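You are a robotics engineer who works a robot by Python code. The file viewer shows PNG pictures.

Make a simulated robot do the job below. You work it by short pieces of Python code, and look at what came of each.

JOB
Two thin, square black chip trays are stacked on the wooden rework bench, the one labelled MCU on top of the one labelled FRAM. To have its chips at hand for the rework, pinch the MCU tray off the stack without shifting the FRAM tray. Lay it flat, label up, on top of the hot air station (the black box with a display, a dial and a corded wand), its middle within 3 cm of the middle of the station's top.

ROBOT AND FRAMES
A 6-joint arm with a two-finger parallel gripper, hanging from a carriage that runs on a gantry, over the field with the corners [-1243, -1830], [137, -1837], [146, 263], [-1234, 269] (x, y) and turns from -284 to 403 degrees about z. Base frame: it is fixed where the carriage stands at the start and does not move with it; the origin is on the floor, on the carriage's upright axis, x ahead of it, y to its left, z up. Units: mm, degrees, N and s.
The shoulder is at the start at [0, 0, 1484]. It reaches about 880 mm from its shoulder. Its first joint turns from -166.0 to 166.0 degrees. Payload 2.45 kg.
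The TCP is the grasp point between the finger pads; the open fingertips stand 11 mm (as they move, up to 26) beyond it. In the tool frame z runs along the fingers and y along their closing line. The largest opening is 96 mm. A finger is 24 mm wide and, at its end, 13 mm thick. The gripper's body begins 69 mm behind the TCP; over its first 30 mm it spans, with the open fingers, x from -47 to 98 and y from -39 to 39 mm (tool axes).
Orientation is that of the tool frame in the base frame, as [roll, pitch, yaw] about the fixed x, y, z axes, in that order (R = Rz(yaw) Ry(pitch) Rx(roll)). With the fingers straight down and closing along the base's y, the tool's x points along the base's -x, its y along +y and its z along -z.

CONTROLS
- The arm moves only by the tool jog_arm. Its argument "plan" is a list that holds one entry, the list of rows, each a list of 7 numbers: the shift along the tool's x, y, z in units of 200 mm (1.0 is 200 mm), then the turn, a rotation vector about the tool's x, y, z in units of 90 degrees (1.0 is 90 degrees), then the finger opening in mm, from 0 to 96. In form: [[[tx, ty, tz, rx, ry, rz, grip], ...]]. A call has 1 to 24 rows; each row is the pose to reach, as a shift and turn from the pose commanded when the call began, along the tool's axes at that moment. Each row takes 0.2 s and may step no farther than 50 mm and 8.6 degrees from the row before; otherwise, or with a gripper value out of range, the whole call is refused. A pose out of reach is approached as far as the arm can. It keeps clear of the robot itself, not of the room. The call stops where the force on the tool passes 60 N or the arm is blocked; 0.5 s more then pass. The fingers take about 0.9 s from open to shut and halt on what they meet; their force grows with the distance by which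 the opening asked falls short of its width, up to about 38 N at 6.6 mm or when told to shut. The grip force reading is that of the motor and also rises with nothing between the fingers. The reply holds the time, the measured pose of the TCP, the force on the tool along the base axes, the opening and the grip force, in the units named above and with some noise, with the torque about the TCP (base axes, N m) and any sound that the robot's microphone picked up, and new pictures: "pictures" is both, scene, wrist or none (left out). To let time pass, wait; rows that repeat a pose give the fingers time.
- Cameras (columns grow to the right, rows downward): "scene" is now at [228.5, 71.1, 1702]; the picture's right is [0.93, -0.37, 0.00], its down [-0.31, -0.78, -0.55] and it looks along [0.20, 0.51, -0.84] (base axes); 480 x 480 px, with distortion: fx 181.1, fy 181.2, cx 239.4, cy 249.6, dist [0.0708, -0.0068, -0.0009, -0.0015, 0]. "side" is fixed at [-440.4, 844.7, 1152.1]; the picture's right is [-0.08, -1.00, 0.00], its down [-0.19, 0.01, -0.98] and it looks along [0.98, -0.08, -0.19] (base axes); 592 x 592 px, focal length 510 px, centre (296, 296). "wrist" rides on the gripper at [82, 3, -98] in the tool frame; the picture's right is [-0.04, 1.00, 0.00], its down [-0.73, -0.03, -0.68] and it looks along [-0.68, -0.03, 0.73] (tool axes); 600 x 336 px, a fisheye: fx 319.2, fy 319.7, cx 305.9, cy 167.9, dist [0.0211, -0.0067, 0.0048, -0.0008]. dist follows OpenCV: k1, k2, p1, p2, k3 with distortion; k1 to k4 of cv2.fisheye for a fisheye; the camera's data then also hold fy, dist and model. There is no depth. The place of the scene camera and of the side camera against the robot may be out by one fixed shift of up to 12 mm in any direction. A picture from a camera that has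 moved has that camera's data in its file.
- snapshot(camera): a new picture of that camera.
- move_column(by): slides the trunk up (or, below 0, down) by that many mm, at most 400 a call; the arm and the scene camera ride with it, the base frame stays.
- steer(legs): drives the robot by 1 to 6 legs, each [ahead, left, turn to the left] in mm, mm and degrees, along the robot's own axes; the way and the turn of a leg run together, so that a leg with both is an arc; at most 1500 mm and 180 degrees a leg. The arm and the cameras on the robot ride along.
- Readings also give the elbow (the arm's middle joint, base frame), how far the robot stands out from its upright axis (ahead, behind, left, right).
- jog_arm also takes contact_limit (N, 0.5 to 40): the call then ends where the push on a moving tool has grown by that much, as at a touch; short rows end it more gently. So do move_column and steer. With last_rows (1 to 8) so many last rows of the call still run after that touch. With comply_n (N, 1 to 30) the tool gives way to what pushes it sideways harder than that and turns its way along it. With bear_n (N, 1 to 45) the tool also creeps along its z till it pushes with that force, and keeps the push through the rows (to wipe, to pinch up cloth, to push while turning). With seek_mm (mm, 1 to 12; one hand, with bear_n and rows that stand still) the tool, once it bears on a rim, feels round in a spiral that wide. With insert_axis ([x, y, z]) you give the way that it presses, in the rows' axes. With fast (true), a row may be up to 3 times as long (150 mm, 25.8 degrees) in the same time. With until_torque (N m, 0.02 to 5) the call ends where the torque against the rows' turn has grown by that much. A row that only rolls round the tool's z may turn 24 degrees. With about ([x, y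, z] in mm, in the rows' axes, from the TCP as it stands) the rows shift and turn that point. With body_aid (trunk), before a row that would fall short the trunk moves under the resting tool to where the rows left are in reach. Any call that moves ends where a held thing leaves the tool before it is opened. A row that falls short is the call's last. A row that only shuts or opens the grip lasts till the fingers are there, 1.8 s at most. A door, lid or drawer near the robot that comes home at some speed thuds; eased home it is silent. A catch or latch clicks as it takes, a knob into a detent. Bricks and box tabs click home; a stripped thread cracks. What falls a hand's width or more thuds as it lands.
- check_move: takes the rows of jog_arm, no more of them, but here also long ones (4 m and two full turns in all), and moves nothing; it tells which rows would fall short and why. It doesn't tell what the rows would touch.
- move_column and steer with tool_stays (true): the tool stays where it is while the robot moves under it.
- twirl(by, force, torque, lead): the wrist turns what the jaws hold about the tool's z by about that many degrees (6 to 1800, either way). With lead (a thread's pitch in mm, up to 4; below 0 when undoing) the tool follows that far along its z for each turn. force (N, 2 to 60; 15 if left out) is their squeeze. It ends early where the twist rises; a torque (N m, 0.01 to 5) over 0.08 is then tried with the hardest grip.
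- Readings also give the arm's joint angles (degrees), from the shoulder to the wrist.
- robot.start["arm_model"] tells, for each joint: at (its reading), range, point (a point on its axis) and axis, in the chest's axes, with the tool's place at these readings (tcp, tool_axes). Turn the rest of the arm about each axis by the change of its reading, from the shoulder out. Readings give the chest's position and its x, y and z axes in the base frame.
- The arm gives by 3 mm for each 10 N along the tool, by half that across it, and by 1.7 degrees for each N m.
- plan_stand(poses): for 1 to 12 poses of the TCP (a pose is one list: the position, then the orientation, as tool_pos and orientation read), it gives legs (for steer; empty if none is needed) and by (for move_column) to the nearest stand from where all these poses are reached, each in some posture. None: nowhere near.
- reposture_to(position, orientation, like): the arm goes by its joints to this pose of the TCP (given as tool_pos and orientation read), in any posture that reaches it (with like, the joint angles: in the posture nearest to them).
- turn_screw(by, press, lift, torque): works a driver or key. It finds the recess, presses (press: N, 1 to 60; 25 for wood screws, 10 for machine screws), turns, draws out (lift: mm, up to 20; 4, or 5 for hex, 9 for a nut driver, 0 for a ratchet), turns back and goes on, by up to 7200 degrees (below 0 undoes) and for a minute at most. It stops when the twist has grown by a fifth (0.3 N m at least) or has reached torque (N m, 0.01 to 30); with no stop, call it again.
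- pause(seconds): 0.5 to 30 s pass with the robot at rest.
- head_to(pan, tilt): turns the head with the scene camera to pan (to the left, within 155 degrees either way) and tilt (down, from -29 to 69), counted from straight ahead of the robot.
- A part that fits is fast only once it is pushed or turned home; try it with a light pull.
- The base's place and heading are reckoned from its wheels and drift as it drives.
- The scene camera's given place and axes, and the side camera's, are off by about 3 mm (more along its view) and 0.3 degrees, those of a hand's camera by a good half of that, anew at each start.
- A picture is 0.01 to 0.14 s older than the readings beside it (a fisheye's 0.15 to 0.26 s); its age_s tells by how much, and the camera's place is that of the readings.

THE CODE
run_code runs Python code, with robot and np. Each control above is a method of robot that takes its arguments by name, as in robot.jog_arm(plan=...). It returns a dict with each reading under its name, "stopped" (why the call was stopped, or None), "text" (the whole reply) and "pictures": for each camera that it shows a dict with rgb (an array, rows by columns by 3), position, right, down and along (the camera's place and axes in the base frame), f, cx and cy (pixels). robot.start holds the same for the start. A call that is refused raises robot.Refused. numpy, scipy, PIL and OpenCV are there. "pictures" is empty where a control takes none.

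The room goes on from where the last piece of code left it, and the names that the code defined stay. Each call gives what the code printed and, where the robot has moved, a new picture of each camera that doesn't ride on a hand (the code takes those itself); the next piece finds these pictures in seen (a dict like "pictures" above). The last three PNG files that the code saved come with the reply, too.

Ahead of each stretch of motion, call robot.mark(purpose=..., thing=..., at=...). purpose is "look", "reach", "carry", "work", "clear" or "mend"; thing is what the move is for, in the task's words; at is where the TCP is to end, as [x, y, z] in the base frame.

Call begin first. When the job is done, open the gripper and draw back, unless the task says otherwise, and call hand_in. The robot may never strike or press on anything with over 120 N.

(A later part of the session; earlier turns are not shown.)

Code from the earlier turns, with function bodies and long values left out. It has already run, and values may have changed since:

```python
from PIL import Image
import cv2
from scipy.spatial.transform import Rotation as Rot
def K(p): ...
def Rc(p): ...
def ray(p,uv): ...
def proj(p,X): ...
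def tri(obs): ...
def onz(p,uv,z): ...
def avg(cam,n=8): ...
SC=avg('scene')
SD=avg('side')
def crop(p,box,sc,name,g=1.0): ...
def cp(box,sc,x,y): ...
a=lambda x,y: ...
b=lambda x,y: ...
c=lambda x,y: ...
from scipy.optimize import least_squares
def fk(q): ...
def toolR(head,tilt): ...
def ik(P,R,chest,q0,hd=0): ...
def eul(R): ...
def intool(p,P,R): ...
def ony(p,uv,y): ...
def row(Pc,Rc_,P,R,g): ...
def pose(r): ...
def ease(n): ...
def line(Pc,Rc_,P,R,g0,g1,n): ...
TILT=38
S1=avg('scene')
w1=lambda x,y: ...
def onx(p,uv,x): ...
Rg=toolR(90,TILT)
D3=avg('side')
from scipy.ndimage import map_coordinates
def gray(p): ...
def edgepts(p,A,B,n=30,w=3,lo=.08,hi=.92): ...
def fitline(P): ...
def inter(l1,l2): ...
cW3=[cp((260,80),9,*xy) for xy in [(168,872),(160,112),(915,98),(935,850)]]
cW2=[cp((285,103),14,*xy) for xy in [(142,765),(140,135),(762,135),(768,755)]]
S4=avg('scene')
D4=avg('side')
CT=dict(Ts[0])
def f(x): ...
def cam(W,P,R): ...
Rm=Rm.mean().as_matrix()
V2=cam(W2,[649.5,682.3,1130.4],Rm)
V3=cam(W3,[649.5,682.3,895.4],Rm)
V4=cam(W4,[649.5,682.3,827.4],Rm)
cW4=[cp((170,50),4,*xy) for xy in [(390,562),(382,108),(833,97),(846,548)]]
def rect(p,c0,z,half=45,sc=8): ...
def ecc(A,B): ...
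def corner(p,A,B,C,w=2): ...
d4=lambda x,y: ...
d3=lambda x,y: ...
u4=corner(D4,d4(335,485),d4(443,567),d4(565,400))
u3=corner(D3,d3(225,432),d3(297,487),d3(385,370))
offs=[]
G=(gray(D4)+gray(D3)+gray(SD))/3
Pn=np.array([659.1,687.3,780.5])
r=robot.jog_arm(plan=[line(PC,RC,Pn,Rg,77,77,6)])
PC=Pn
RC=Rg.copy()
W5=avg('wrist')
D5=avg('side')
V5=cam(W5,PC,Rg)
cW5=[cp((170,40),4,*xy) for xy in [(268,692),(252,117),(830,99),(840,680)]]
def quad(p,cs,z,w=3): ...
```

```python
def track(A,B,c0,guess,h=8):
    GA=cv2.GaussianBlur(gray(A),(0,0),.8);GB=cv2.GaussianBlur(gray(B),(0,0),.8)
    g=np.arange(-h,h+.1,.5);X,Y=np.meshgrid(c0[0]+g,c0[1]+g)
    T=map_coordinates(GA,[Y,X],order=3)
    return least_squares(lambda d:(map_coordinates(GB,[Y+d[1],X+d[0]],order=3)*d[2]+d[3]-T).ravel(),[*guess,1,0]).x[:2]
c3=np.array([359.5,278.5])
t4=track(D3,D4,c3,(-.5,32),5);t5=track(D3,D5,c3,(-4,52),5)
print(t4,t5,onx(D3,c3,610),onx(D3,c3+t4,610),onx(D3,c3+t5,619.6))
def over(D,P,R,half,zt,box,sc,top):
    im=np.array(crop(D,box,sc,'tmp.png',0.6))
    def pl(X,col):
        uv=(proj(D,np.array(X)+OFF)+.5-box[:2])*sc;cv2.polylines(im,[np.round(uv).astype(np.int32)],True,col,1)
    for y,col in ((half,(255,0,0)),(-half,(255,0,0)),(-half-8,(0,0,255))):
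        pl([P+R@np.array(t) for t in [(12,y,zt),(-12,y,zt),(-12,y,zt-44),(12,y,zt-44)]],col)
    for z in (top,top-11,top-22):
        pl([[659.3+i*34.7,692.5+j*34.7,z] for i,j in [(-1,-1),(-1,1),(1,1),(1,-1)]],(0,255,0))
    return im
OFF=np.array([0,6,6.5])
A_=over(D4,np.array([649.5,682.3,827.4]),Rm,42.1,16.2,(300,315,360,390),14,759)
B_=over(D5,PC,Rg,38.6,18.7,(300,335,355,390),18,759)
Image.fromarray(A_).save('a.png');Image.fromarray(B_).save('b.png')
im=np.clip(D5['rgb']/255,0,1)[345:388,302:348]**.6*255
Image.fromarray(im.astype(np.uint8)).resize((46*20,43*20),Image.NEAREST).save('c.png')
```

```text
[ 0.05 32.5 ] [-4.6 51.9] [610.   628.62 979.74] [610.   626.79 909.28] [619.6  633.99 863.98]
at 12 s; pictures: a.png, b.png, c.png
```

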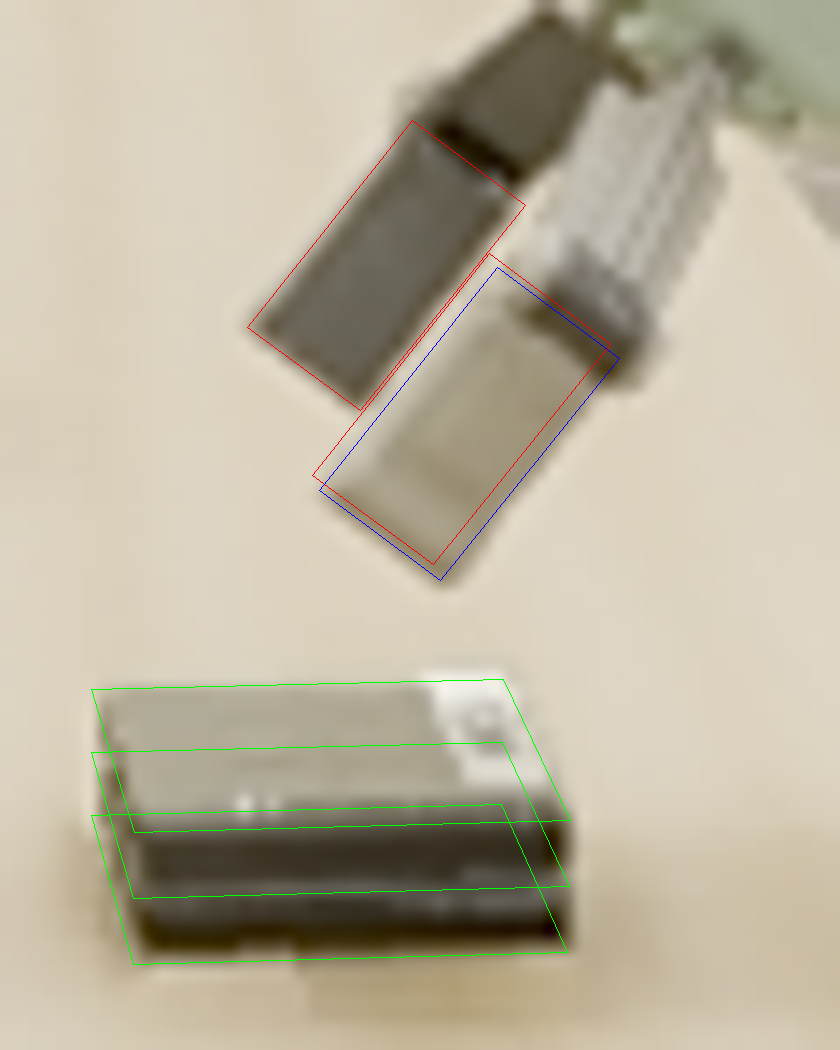

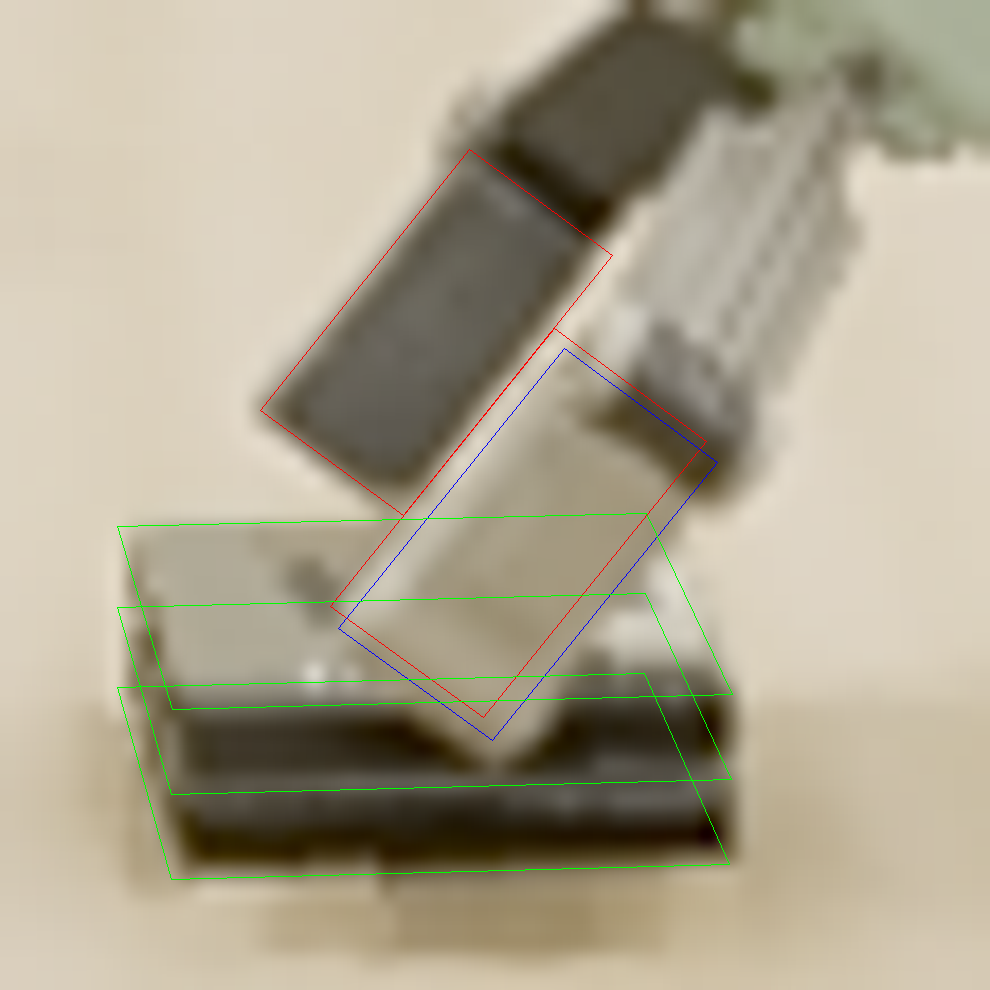

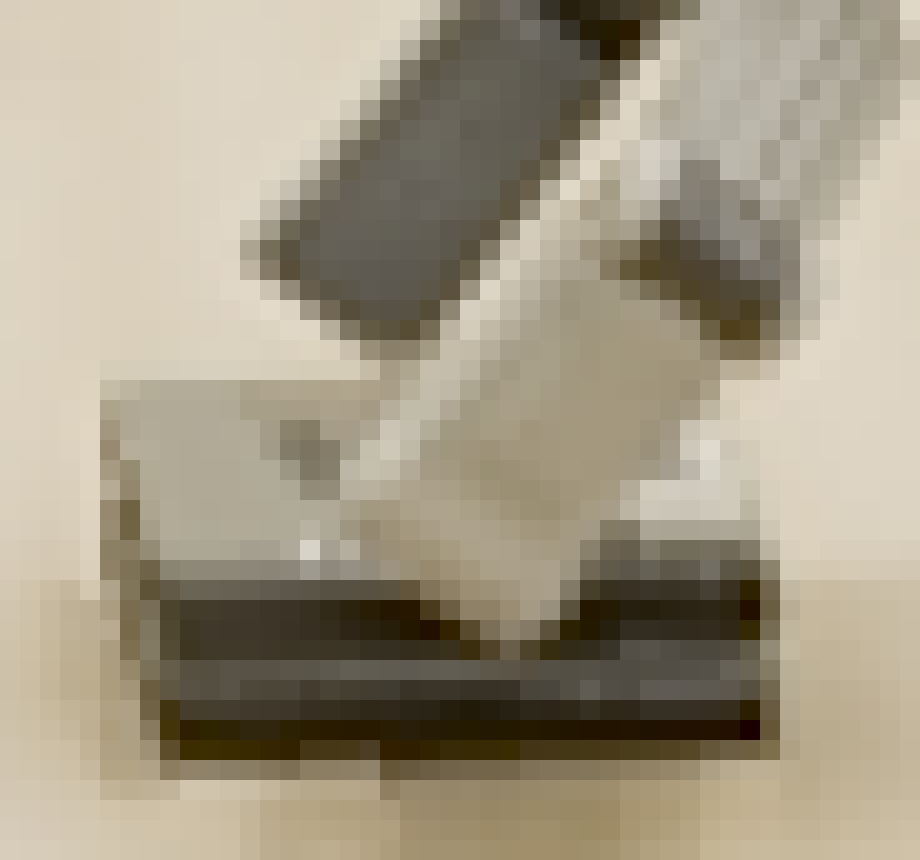

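```python
Pn=PC+[0.3,0.4,-5.2];Rn=toolR(89.6,TILT)
robot.mark(purpose='reach',thing='MCU tray',at=[float(v) for v in Pn])
rows=[row(PC,RC,(PC+Pn)/2,Rn,77),row(PC,RC,Pn,Rn,73.5),row(PC,RC,Pn,Rn,63.5)]
r=robot.jog_arm(plan=[rows]);print(r['text']);r6=r
PC=Pn;RC=Rn
W6=avg('wrist');D6=avg('side')
crop(W6,(170,40,450,240),4,'a.png',0.7)
crop(D6,(295,335,355,395),16,'c.png',0.6)
```

```text
clock: 13.0
tool_pos: [659.2, 686.9, 776.1]
orientation: [-180.0, -37.9, 89.7]
force: [-0.2, 0.5, 0.9]
wrist_torque: [-0.02, -0.03, 0.01]
gripper_width: 69.9
grasp_force: 35.7
joint angles: [-29.7, 48.0, 0.0, 45.1, 33.5, -74.7, 116.3]
elbow: [393.4, 400.0, 970.9]
joints allow a turn about the tool's z of: [50.0, -280.0]
trunk travel left (down, up): [-135.0, 467.0]
robot x, y, heading: [141.0, 258.7, -0.3]
stands out: [571.0, 97.0, 453.0, 94.0]
chest position: [143.0, 258.7, 1180.3]
chest axes: [[1.0, -0.0015, 0.0], [0.0015, 1.0, 0.0], [0.0, 0.0, 1.0]]
head pan, tilt: [68.2, 56.9]
at 13 s; pictures: scene, side, a.png, c.png
```

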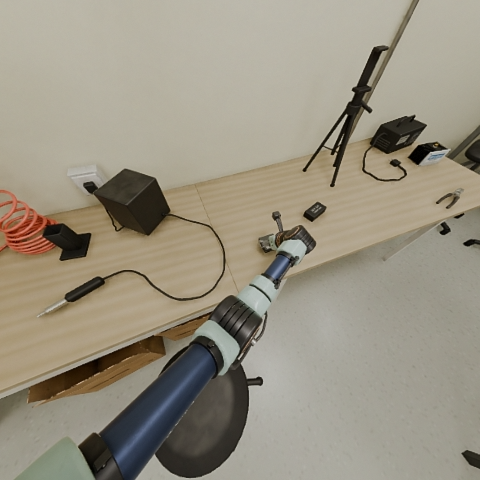

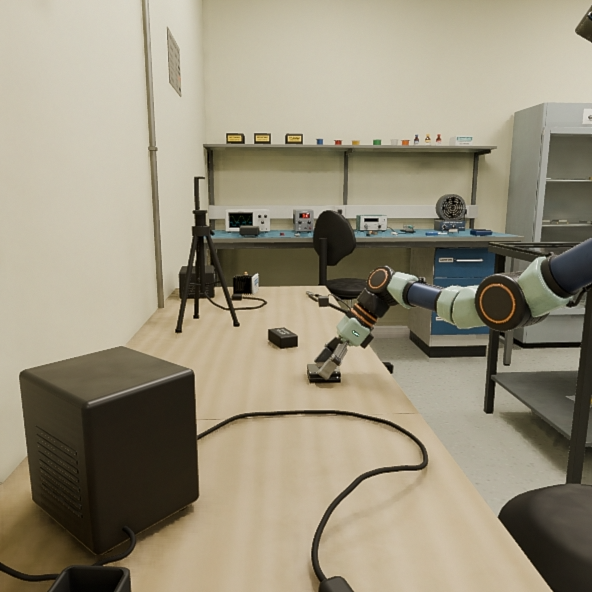

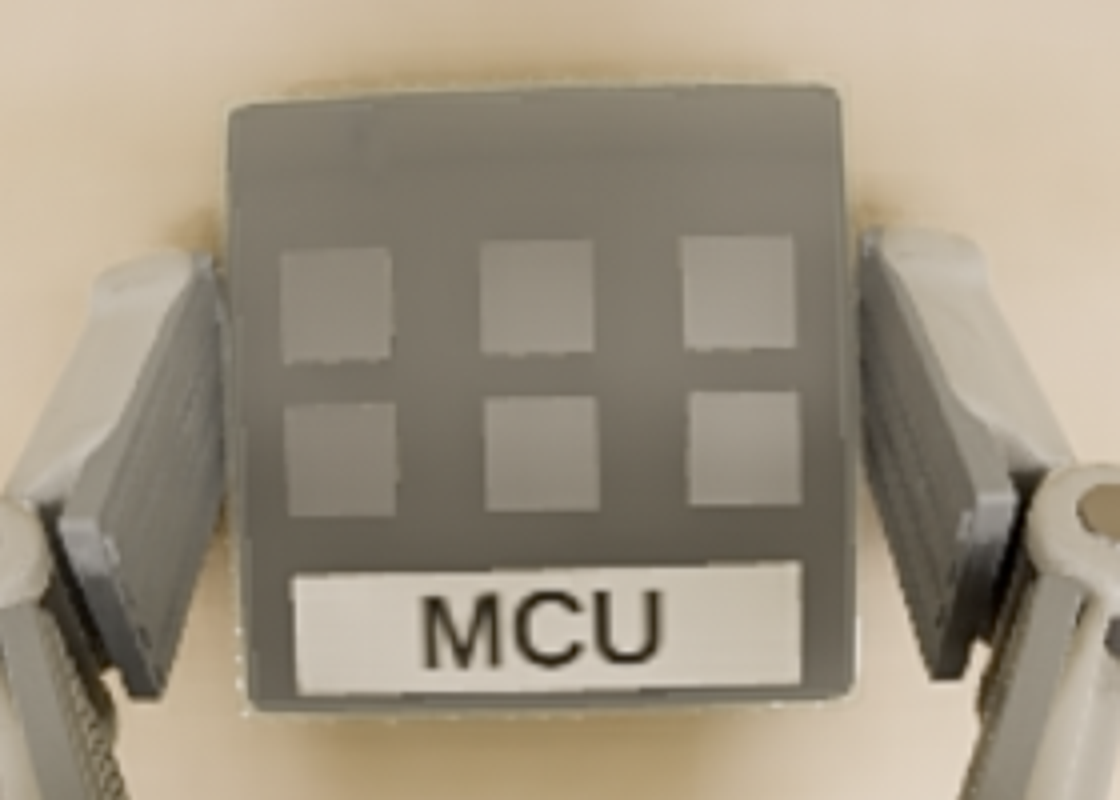

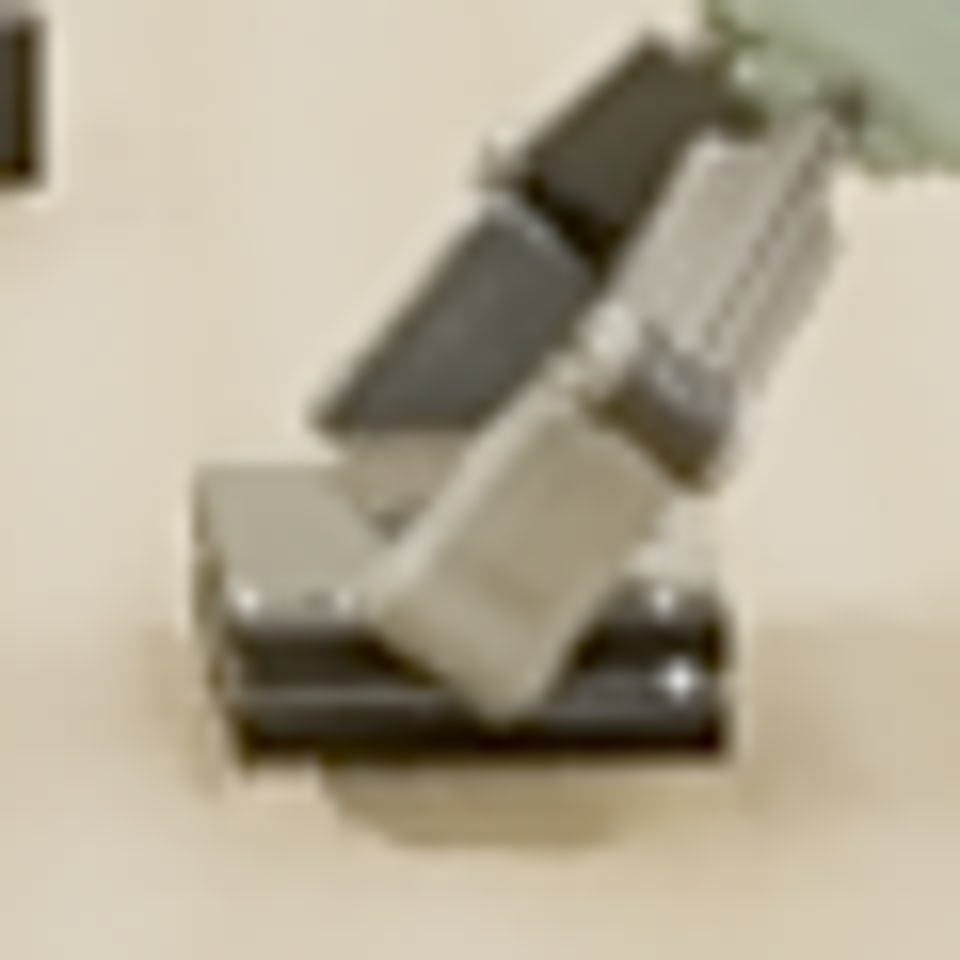

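```python
V6=cam(W6,PC,RC)
cW6=[cp((170,40),4,*xy) for xy in [(247,716),(228,105),(840,84),(858,698)]]
def pnp(V,cs,z,S=70):
    C=quad(V,cs,z)[0];uv=proj(V,np.c_[C,np.full(4,z)])
    M=np.array([(-1,-1,0),(-1,1,0),(1,1,0),(1,-1,0)])*S/2
    o=least_squares(lambda x:(proj(V,x[:3]+Rot.from_rotvec(x[3:],degrees=True).apply(M))-uv).ravel(),[*C.mean(0),z,0,0,0])
    return o.x,np.abs(o.fun).max()
print(pnp(V5,cW5,756),pnp(V6,cW6,756))
def nn(D,box=(302,345,348,388),sc=14):
    im=np.clip(D['rgb']/255,0,1)[box[1]:box[3],box[0]:box[2]]**.6*255
    return np.kron(im,np.ones((sc,sc,1))).astype(np.uint8)
Image.fromarray(np.hstack([nn(D5),nn(D6)])).save('a.png')
crop(S4,(85,160,180,245),10,'b.png',0.6)
crop(S1,(128,212,196,274),14,'c.png',0.6)
```

```text
(array([659.4 , 692.69, 754.18,   1.46,   0.11,  -0.45]), np.float64(0.10650513341164469)) (array([659.35, 692.62, 758.88,   0.86,   0.2 ,  -0.53]), np.float64(0.5579075031632073))
at 13 s; pictures: a.png, b.png, c.png
```

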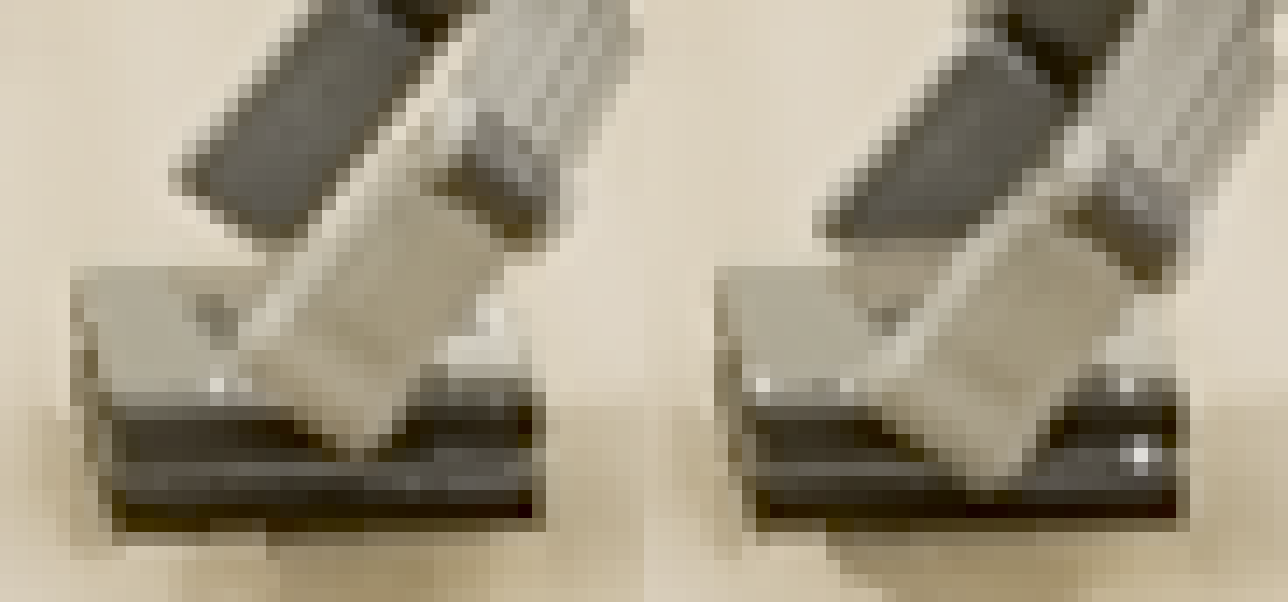

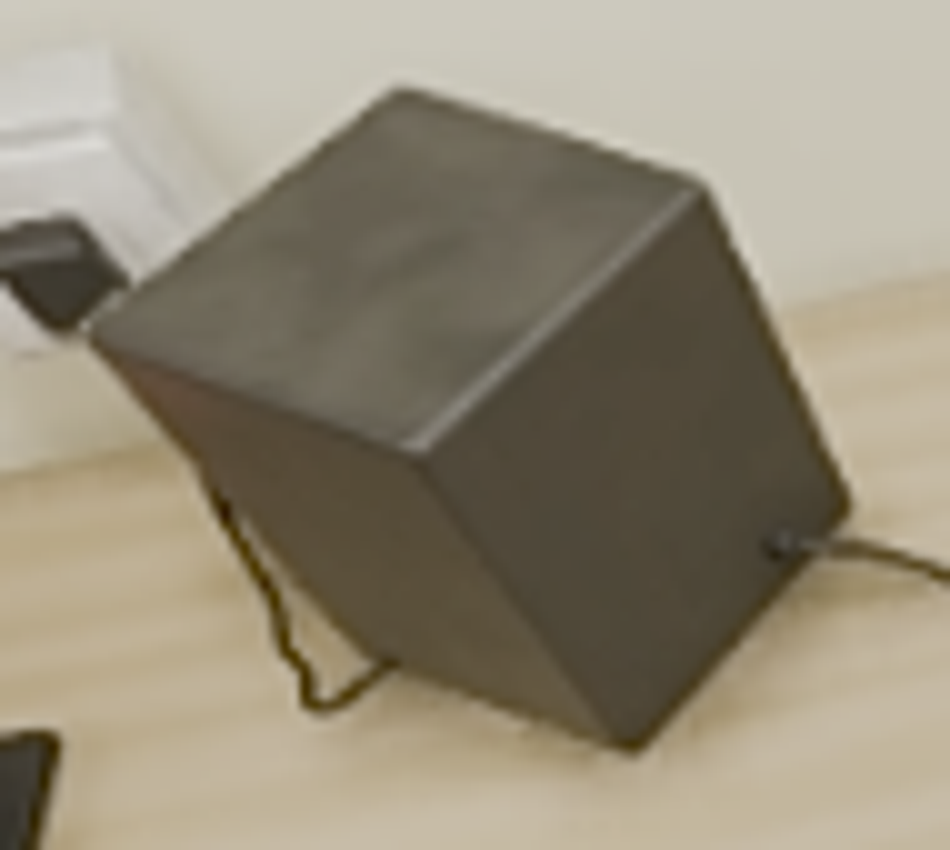

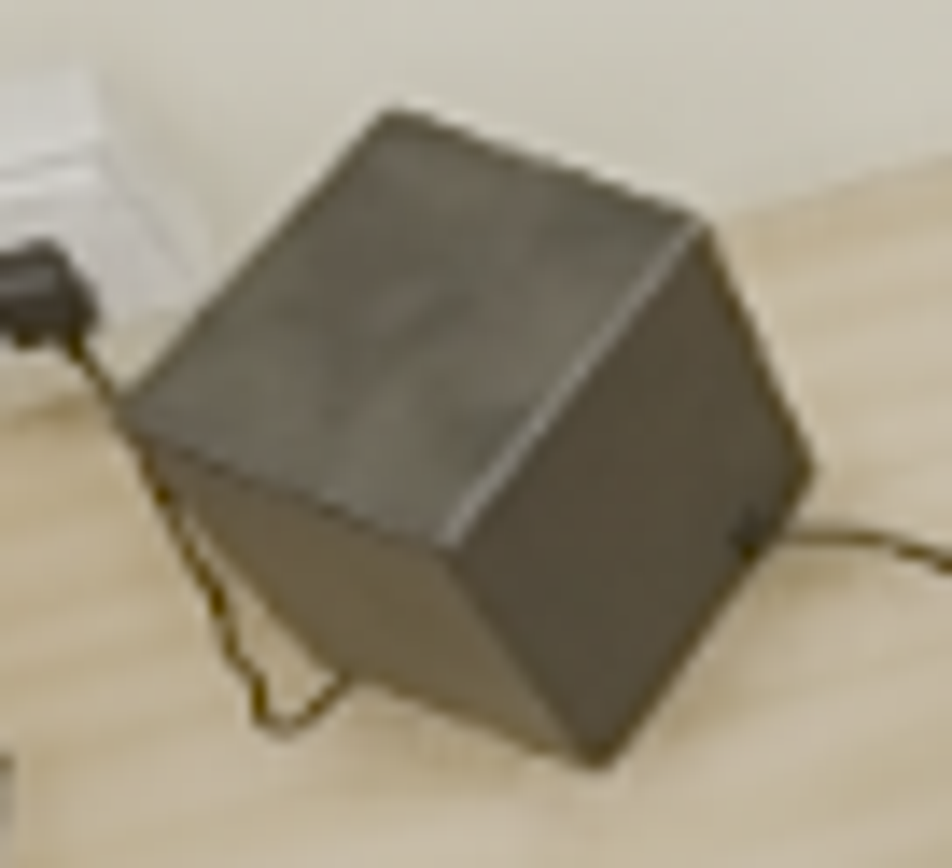

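```python
s4=lambda x,y:cp((85,160),10,x,y);s1=lambda x,y:cp((128,212),14,x,y)
ST=[]
for u,v,w_,x in [((20,372),c(370,110),s1(392,102),s4(400,82)),((122,346),c(682,215),s1(708,218),s4(706,182)),((194,370),c(455,495),s1(448,550),s4(415,458)),((84,405),c(125,380),s1(112,415),s4(80,330))]:
    print(tri([(SC,v),(S1,w_),(S4,x)])[0],tri([(SD,u),(S1,w_),(S4,x)]));ST.append(tri([(SD,u),(S1,w_),(S4,x)])[0])
print(np.mean(ST,0))
robot.mark(purpose='carry',thing='MCU tray',at=[195,1030,957])
Pn=PC+[0,0,35]
r=robot.jog_arm(plan=[[row(PC,RC,PC+[0,0,h],RC,63.5) for h in (3,9,20,35)]]);print(r['text']);r7=r
PC=Pn
W7=avg('wrist',4);D7=avg('side')
crop(W7,(170,40,450,240),4,'a.png',0.7)
crop(D7,(290,320,360,395),14,'c.png',0.6)
```

```text
[ 200.89 1149.66  939.57] (array([ 200.12, 1148.95,  936.18]), [np.float64(4.793910517214293), np.float64(3.5808456614417707), np.float64(2.2295283873225746)])
[ 301.78 1051.69  934.85] (array([ 302.02, 1047.01,  935.84]), [np.float64(2.908838207070592), np.float64(2.5315283171921408), np.float64(1.205234468325496)])
[186.79 930.94 935.61] (array([186.48, 928.31, 935.38]), [np.float64(2.4192222141945456), np.float64(3.298481685541809), np.float64(1.3755764782631934)])
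[  87.71 1029.81  939.73] (array([  85.68, 1032.38,  935.45]), [np.float64(3.110679408294662), np.float64(2.6539995765133857), np.float64(1.8259743562072706)])
[ 193.58 1039.16  935.71]
clock: 14.2
tool_pos: [658.9, 688.1, 811.2]
orientation: [-180.0, -37.9, 89.7]
force: [0.4, 0.4, -0.8]
wrist_torque: [0.0, 0.02, 0.0]
gripper_width: 69.9
grasp_force: 36.9
joint angles: [-29.8, 48.0, 0.0, 51.6, 32.6, -80.2, 119.9]
elbow: [390.5, 401.5, 972.2]
joints allow a turn about the tool's z of: [50.0, -290.0]
trunk travel left (down, up): [-135.0, 467.0]
robot x, y, heading: [141.0, 258.7, -0.3]
stands out: [571.0, 97.0, 453.0, 94.0]
chest position: [142.9, 258.7, 1180.3]
chest axes: [[1.0, -0.0015, 0.0], [0.0015, 1.0, 0.0], [0.0, 0.0, 1.0]]
head pan, tilt: [68.2, 56.9]
at 14 s; pictures: scene, side, a.png, c.png
```

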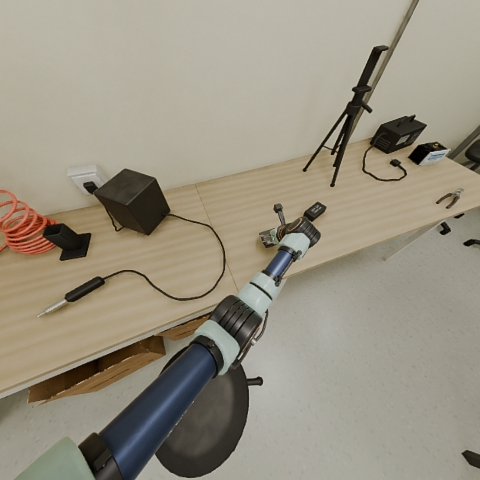

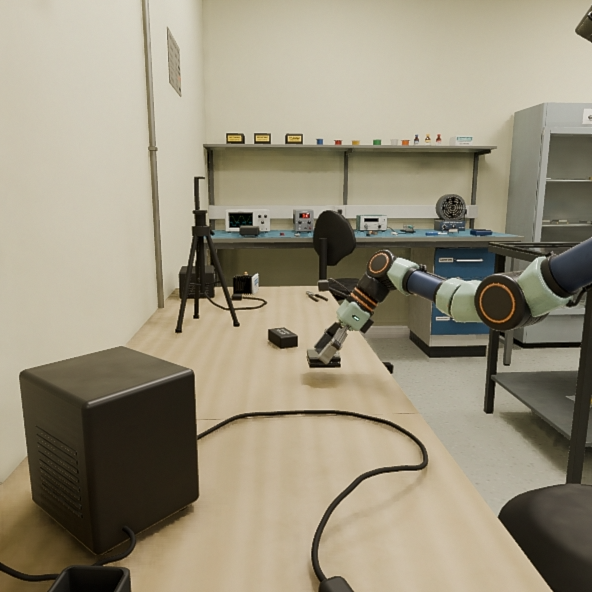

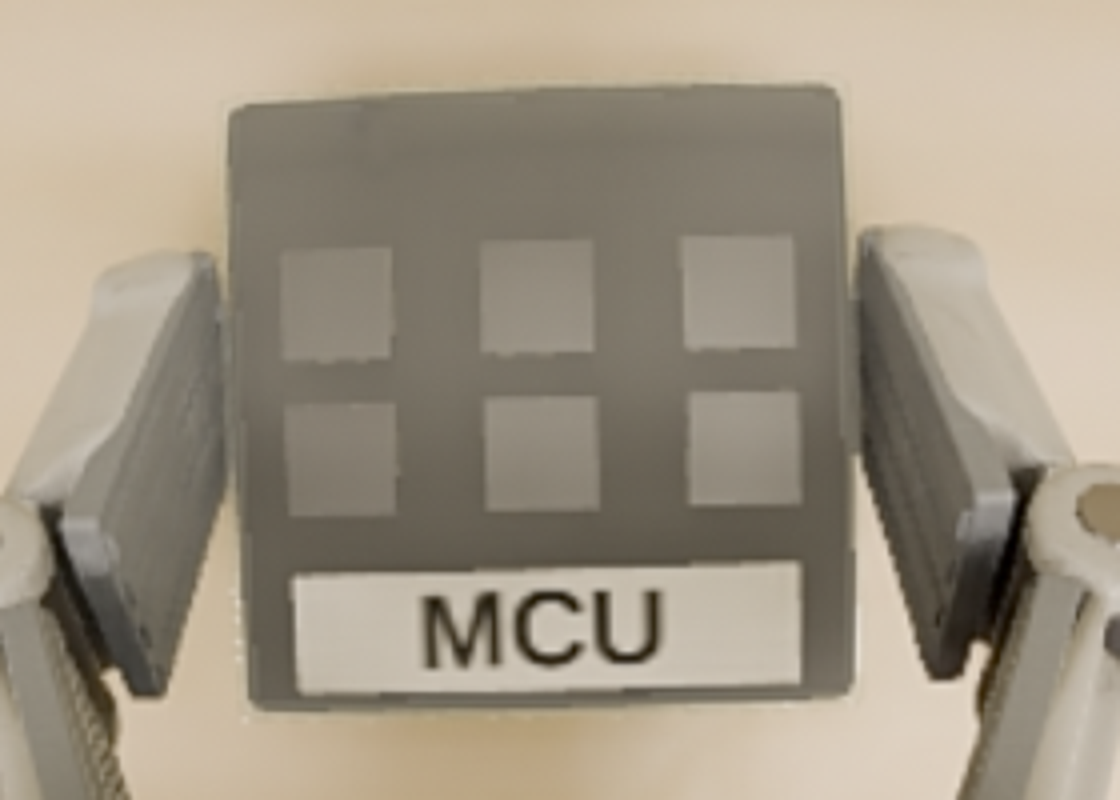

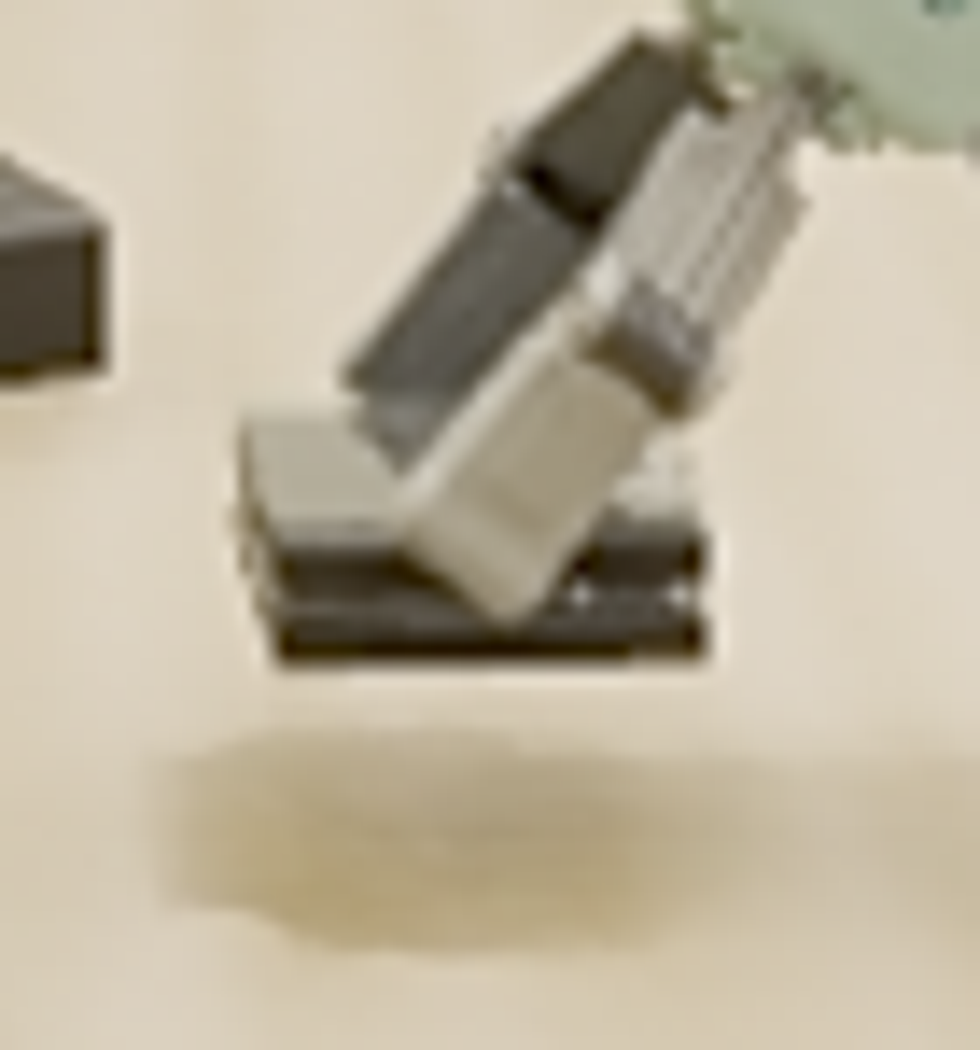

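```python
W7=avg('wrist',10);S7=avg('scene')
A_=crop(W7,(200,95,250,195),10,'tmp.png',0.7);B_=crop(W7,(362,90,412,190),10,'tmp.png',0.7)
Image.fromarray(np.hstack([np.array(A_),np.array(B_)])).save('a.png')
Image.fromarray(nn(D7,(302,332,348,372),22)).save('b.png')
crop(S7,(250,220,290,256),24,'c.png',0.6)
G=gray(D7)
print(np.c_[np.arange(345,371),G[345:371,311:316].mean(1),G[345:371,317:321].mean(1),G[345:371,333:339].mean(1)])
```

```text
[[345.   162.94  42.76  40.54]
 [346.   143.95  41.41  40.51]
 [347.   148.88  42.99  55.72]
 [348.   169.28  58.    68.26]
 [349.   146.14  73.8   80.66]
 [350.   126.26  70.25 103.79]
 [351.   133.33  63.19 126.55]
 [352.   136.6   86.07 133.24]
 [353.   135.16 121.58 130.21]
 [354.   133.81 148.83 149.37]
 [355.   135.26 147.98 140.91]
 [356.   136.78 133.13 103.54]
 [357.    99.77 107.45  59.94]
 [358.    85.56  82.91  41.1 ]
 [359.    34.5   44.12  18.31]
 [360.    15.91  19.05  14.3 ]
 [361.    18.05  10.3   23.51]
 [362.    23.79  25.54  53.79]
 [363.    41.04  37.92  36.17]
 [364.    24.05  34.45  29.57]
 [365.    19.07  15.86  17.99]
 [366.    11.23   6.48  23.59]
 [367.    63.97  72.95  98.82]
 [368.   168.53 185.4  192.66]
 [369.   180.88 183.5  183.08]
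 [370.   172.42 175.46 177.19]]
at 14 s; pictures: a.png, b.png, c.png
```

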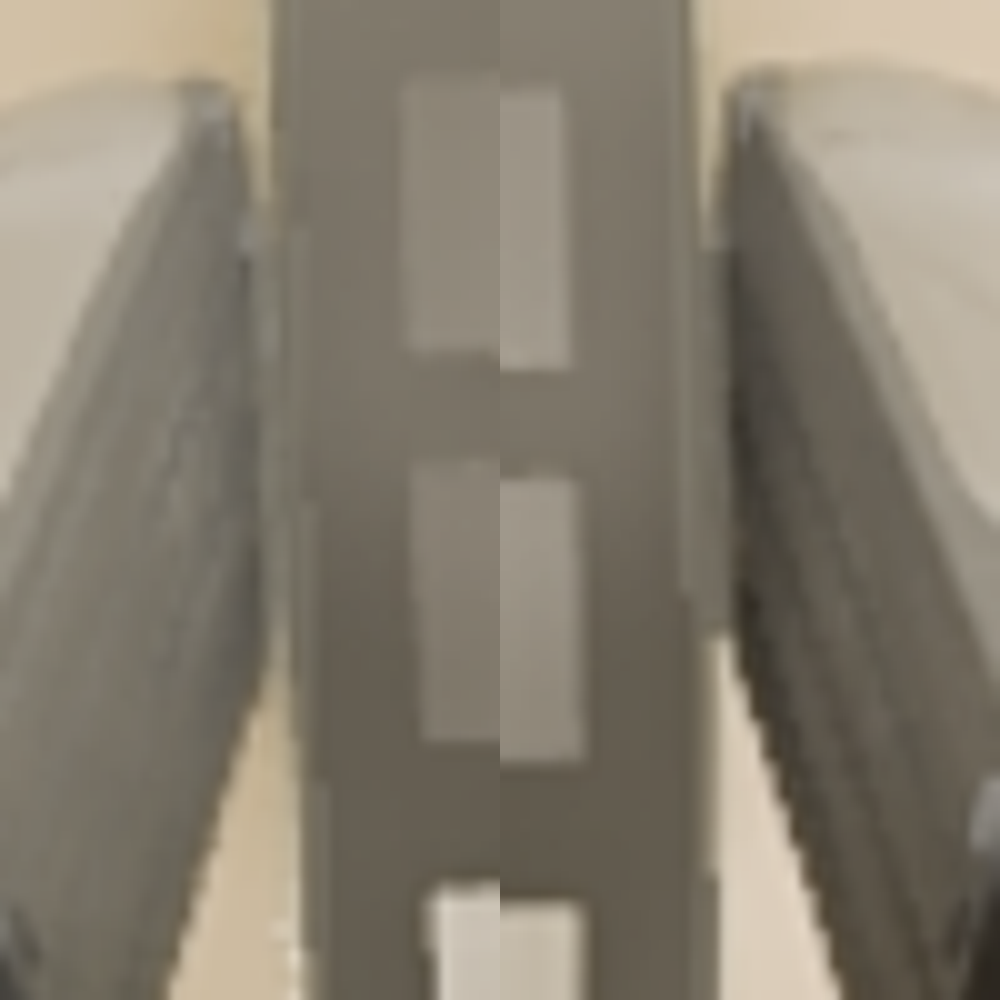

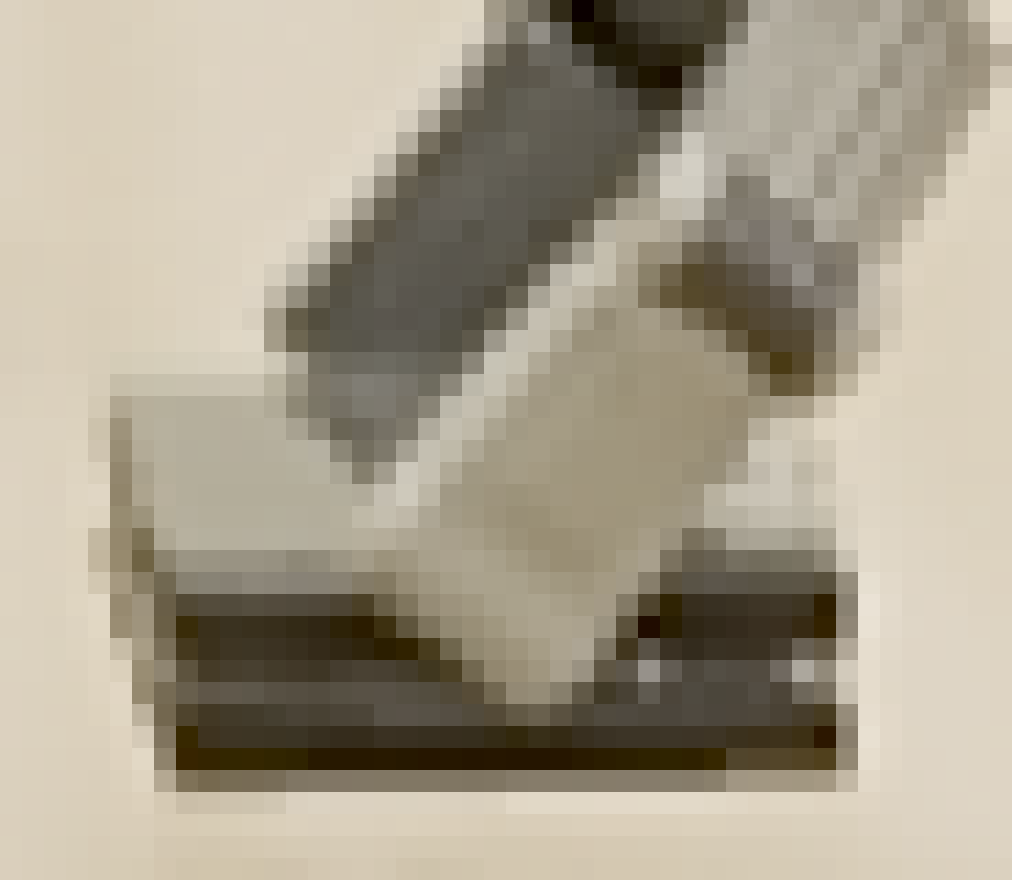

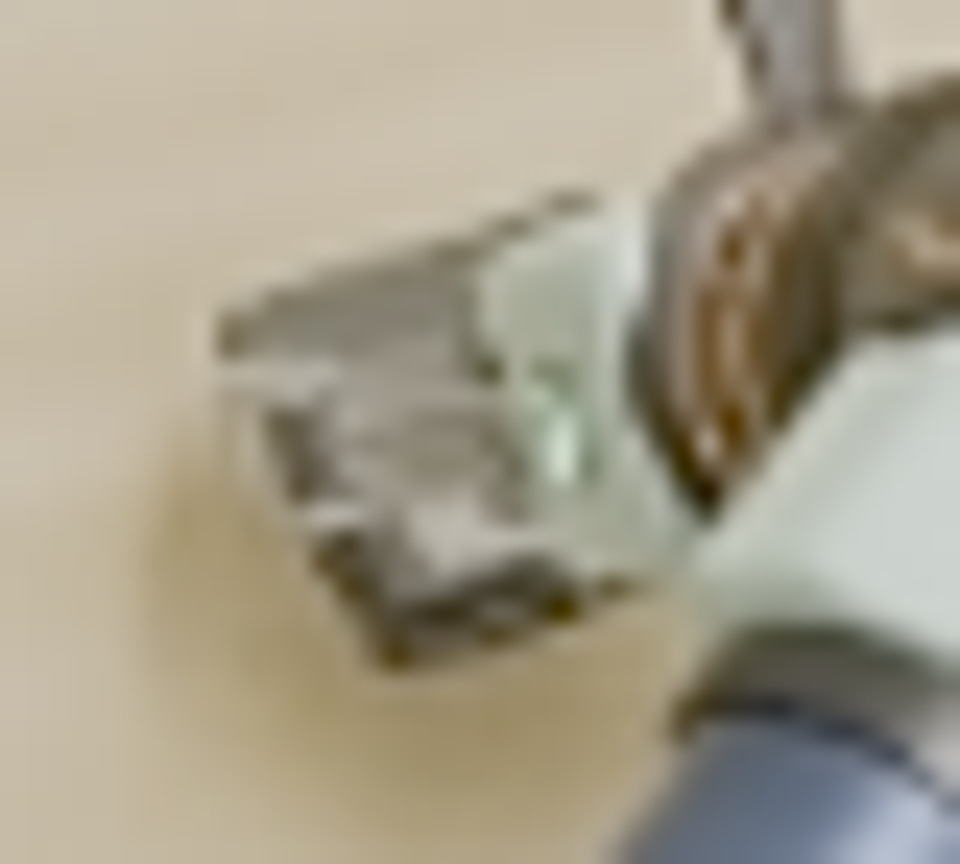

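```python
for uv,y in [(cp((200,95),10,255,400),-34.95),(cp((362,90),10,228,400),34.95),(cp((200,95),10,228,85),-34.95),(cp((362,90),10,230,70),34.95)]:
    t=ony(CT,uv,y);print(t,RC@t)
print('lowest corner',RC@np.array([-12,0,21.]))
robot.mark(purpose='mend',thing='FRAM tray',at=[659.4,687.7,775.3])
Pn=PC-[0,0,35]
r=robot.jog_arm(plan=[[row(PC,RC,PC-[0,0,h],RC,63.5) for h in (10,20,28,32,34,35)]],contact_limit=4);print(r['text']);r8=r
PC=Pn
D8=avg('side')
Image.fromarray(np.hstack([nn(D6),nn(D8)])).save('a.png')
print(np.c_[np.arange(378,387),gray(D6)[378:387,312:338].mean(1),gray(D8)[378:387,312:338].mean(1)])
```

```text
[ -1.13 -34.95  15.02] [-34.89   8.6  -12.53]
[-1.69 34.95 15.74] [ 35.01   8.11 -13.45]
[ 11.44 -34.95  21.04] [-34.8   22.21  -9.53]
[11.14 34.95 22.28] [ 35.11  22.25 -10.7 ]
lowest corner [  0.02   3.47 -23.94]
clock: 16.2
tool_pos: [658.7, 687.9, 774.9]
orientation: [-180.0, -37.9, 89.7]
force: [0.0, 0.2, -0.1]
wrist_torque: [0.02, 0.01, 0.01]
gripper_width: 69.9
grasp_force: 37.3
joint angles: [-29.8, 48.0, 0.0, 45.1, 33.5, -74.7, 116.3]
elbow: [390.5, 401.5, 972.2]
joints allow a turn about the tool's z of: [50.0, -280.0]
trunk travel left (down, up): [-135.0, 467.0]
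robot x, y, heading: [141.0, 258.7, -0.3]
stands out: [571.0, 97.0, 453.0, 94.0]
chest position: [142.9, 258.7, 1180.3]
chest axes: [[1.0, -0.0015, 0.0], [0.0015, 1.0, 0.0], [0.0, 0.0, 1.0]]
head pan, tilt: [68.2, 56.9]
[[378.    50.96  49.81]
 [379.    30.46  30.57]
 [380.    11.28  10.38]
 [381.     4.63   4.6 ]
 [382.    27.08  27.13]
 [383.    85.31  83.04]
 [384.   107.34  99.46]
 [385.   110.51 106.15]
 [386.   119.38 119.83]]
at 16 s; pictures: scene, side, a.png
```

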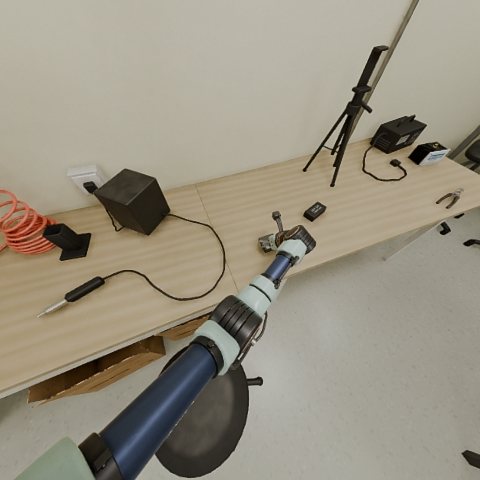

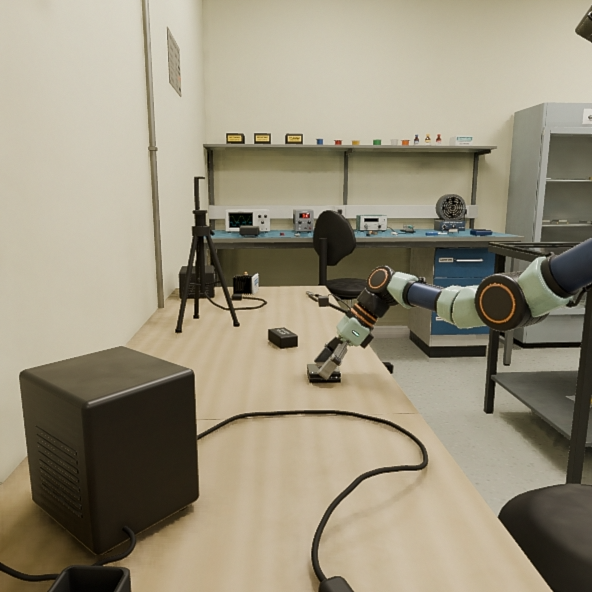

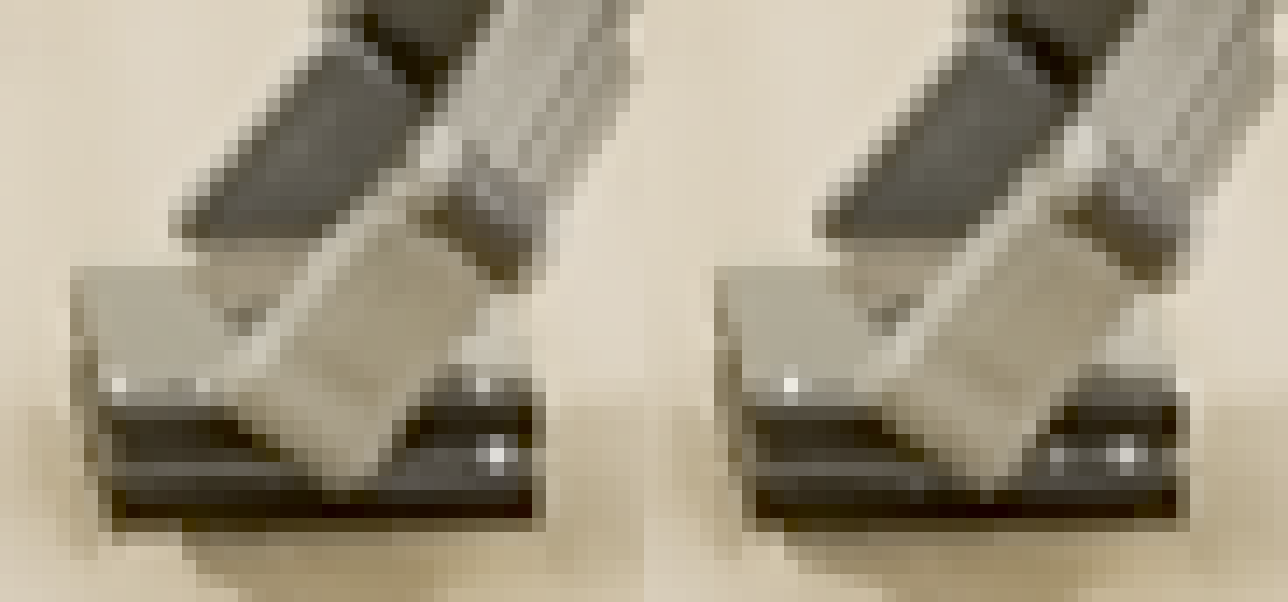

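```python
Pn=PC+[0,0,5.0]
robot.mark(purpose='mend',thing='MCU tray',at=[float(v) for v in Pn])
rows=[row(PC,RC,PC,RC,75),row(PC,RC,PC+[0,0,3.5],RC,75),row(PC,RC,Pn,RC,75)]
r=robot.jog_arm(plan=[rows]);print(r['text'])
PC=Pn
r=robot.jog_arm(plan=[[row(PC,RC,PC,RC,64.5)]]);print(r['text']);r9=r
W9=avg('wrist',6);D9=avg('side')
crop(W9,(170,40,450,240),4,'a.png',0.7)
Image.fromarray(np.hstack([nn(D8),nn(D9)])).save('b.png')
```

```text
clock: 17.6
tool_pos: [659.6, 687.4, 779.7]
orientation: [-180.0, -37.9, 89.7]
force: [0.1, -0.1, -0.3]
wrist_torque: [0.01, -0.02, 0.03]
gripper_width: 75.3
grasp_force: 0.0
joint angles: [-29.8, 47.9, 0.0, 46.2, 33.3, -75.5, 116.8]
elbow: [393.1, 399.4, 970.8]
joints allow a turn about the tool's z of: [50.0, -290.0]
trunk travel left (down, up): [-135.0, 467.0]
robot x, y, heading: [141.0, 258.7, -0.3]
stands out: [574.0, 97.0, 452.0, 94.0]
chest position: [142.9, 258.7, 1180.3]
chest axes: [[1.0, -0.0015, 0.0], [0.0015, 1.0, 0.0], [0.0, 0.0, 1.0]]
head pan, tilt: [68.2, 56.9]
clock: 18.7
tool_pos: [659.6, 687.4, 779.8]
orientation: [-180.0, -37.9, 89.7]
force: [0.3, 0.8, 1.4]
mean force: [-0.38, -0.23, 0.12]
wrist_torque: [-0.04, 0.03, 0.03]
gripper_width: 70.3
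grasp_force: 22.2
joint angles: [-29.8, 47.9, 0.0, 46.2, 33.3, -75.6, 116.9]
elbow: [393.1, 399.4, 970.8]
joints allow a turn about the tool's z of: [50.0, -290.0]
trunk travel left (down, up): [-135.0, 467.0]
robot x, y, heading: [141.0, 258.7, -0.3]
stands out: [571.0, 97.0, 453.0, 94.0]
chest position: [142.9, 258.7, 1180.3]
chest axes: [[1.0, -0.0015, 0.0], [0.0015, 1.0, 0.0], [0.0, 0.0, 1.0]]
head pan, tilt: [68.2, 56.9]
at 19 s; pictures: scene, side, a.png, b.png
```

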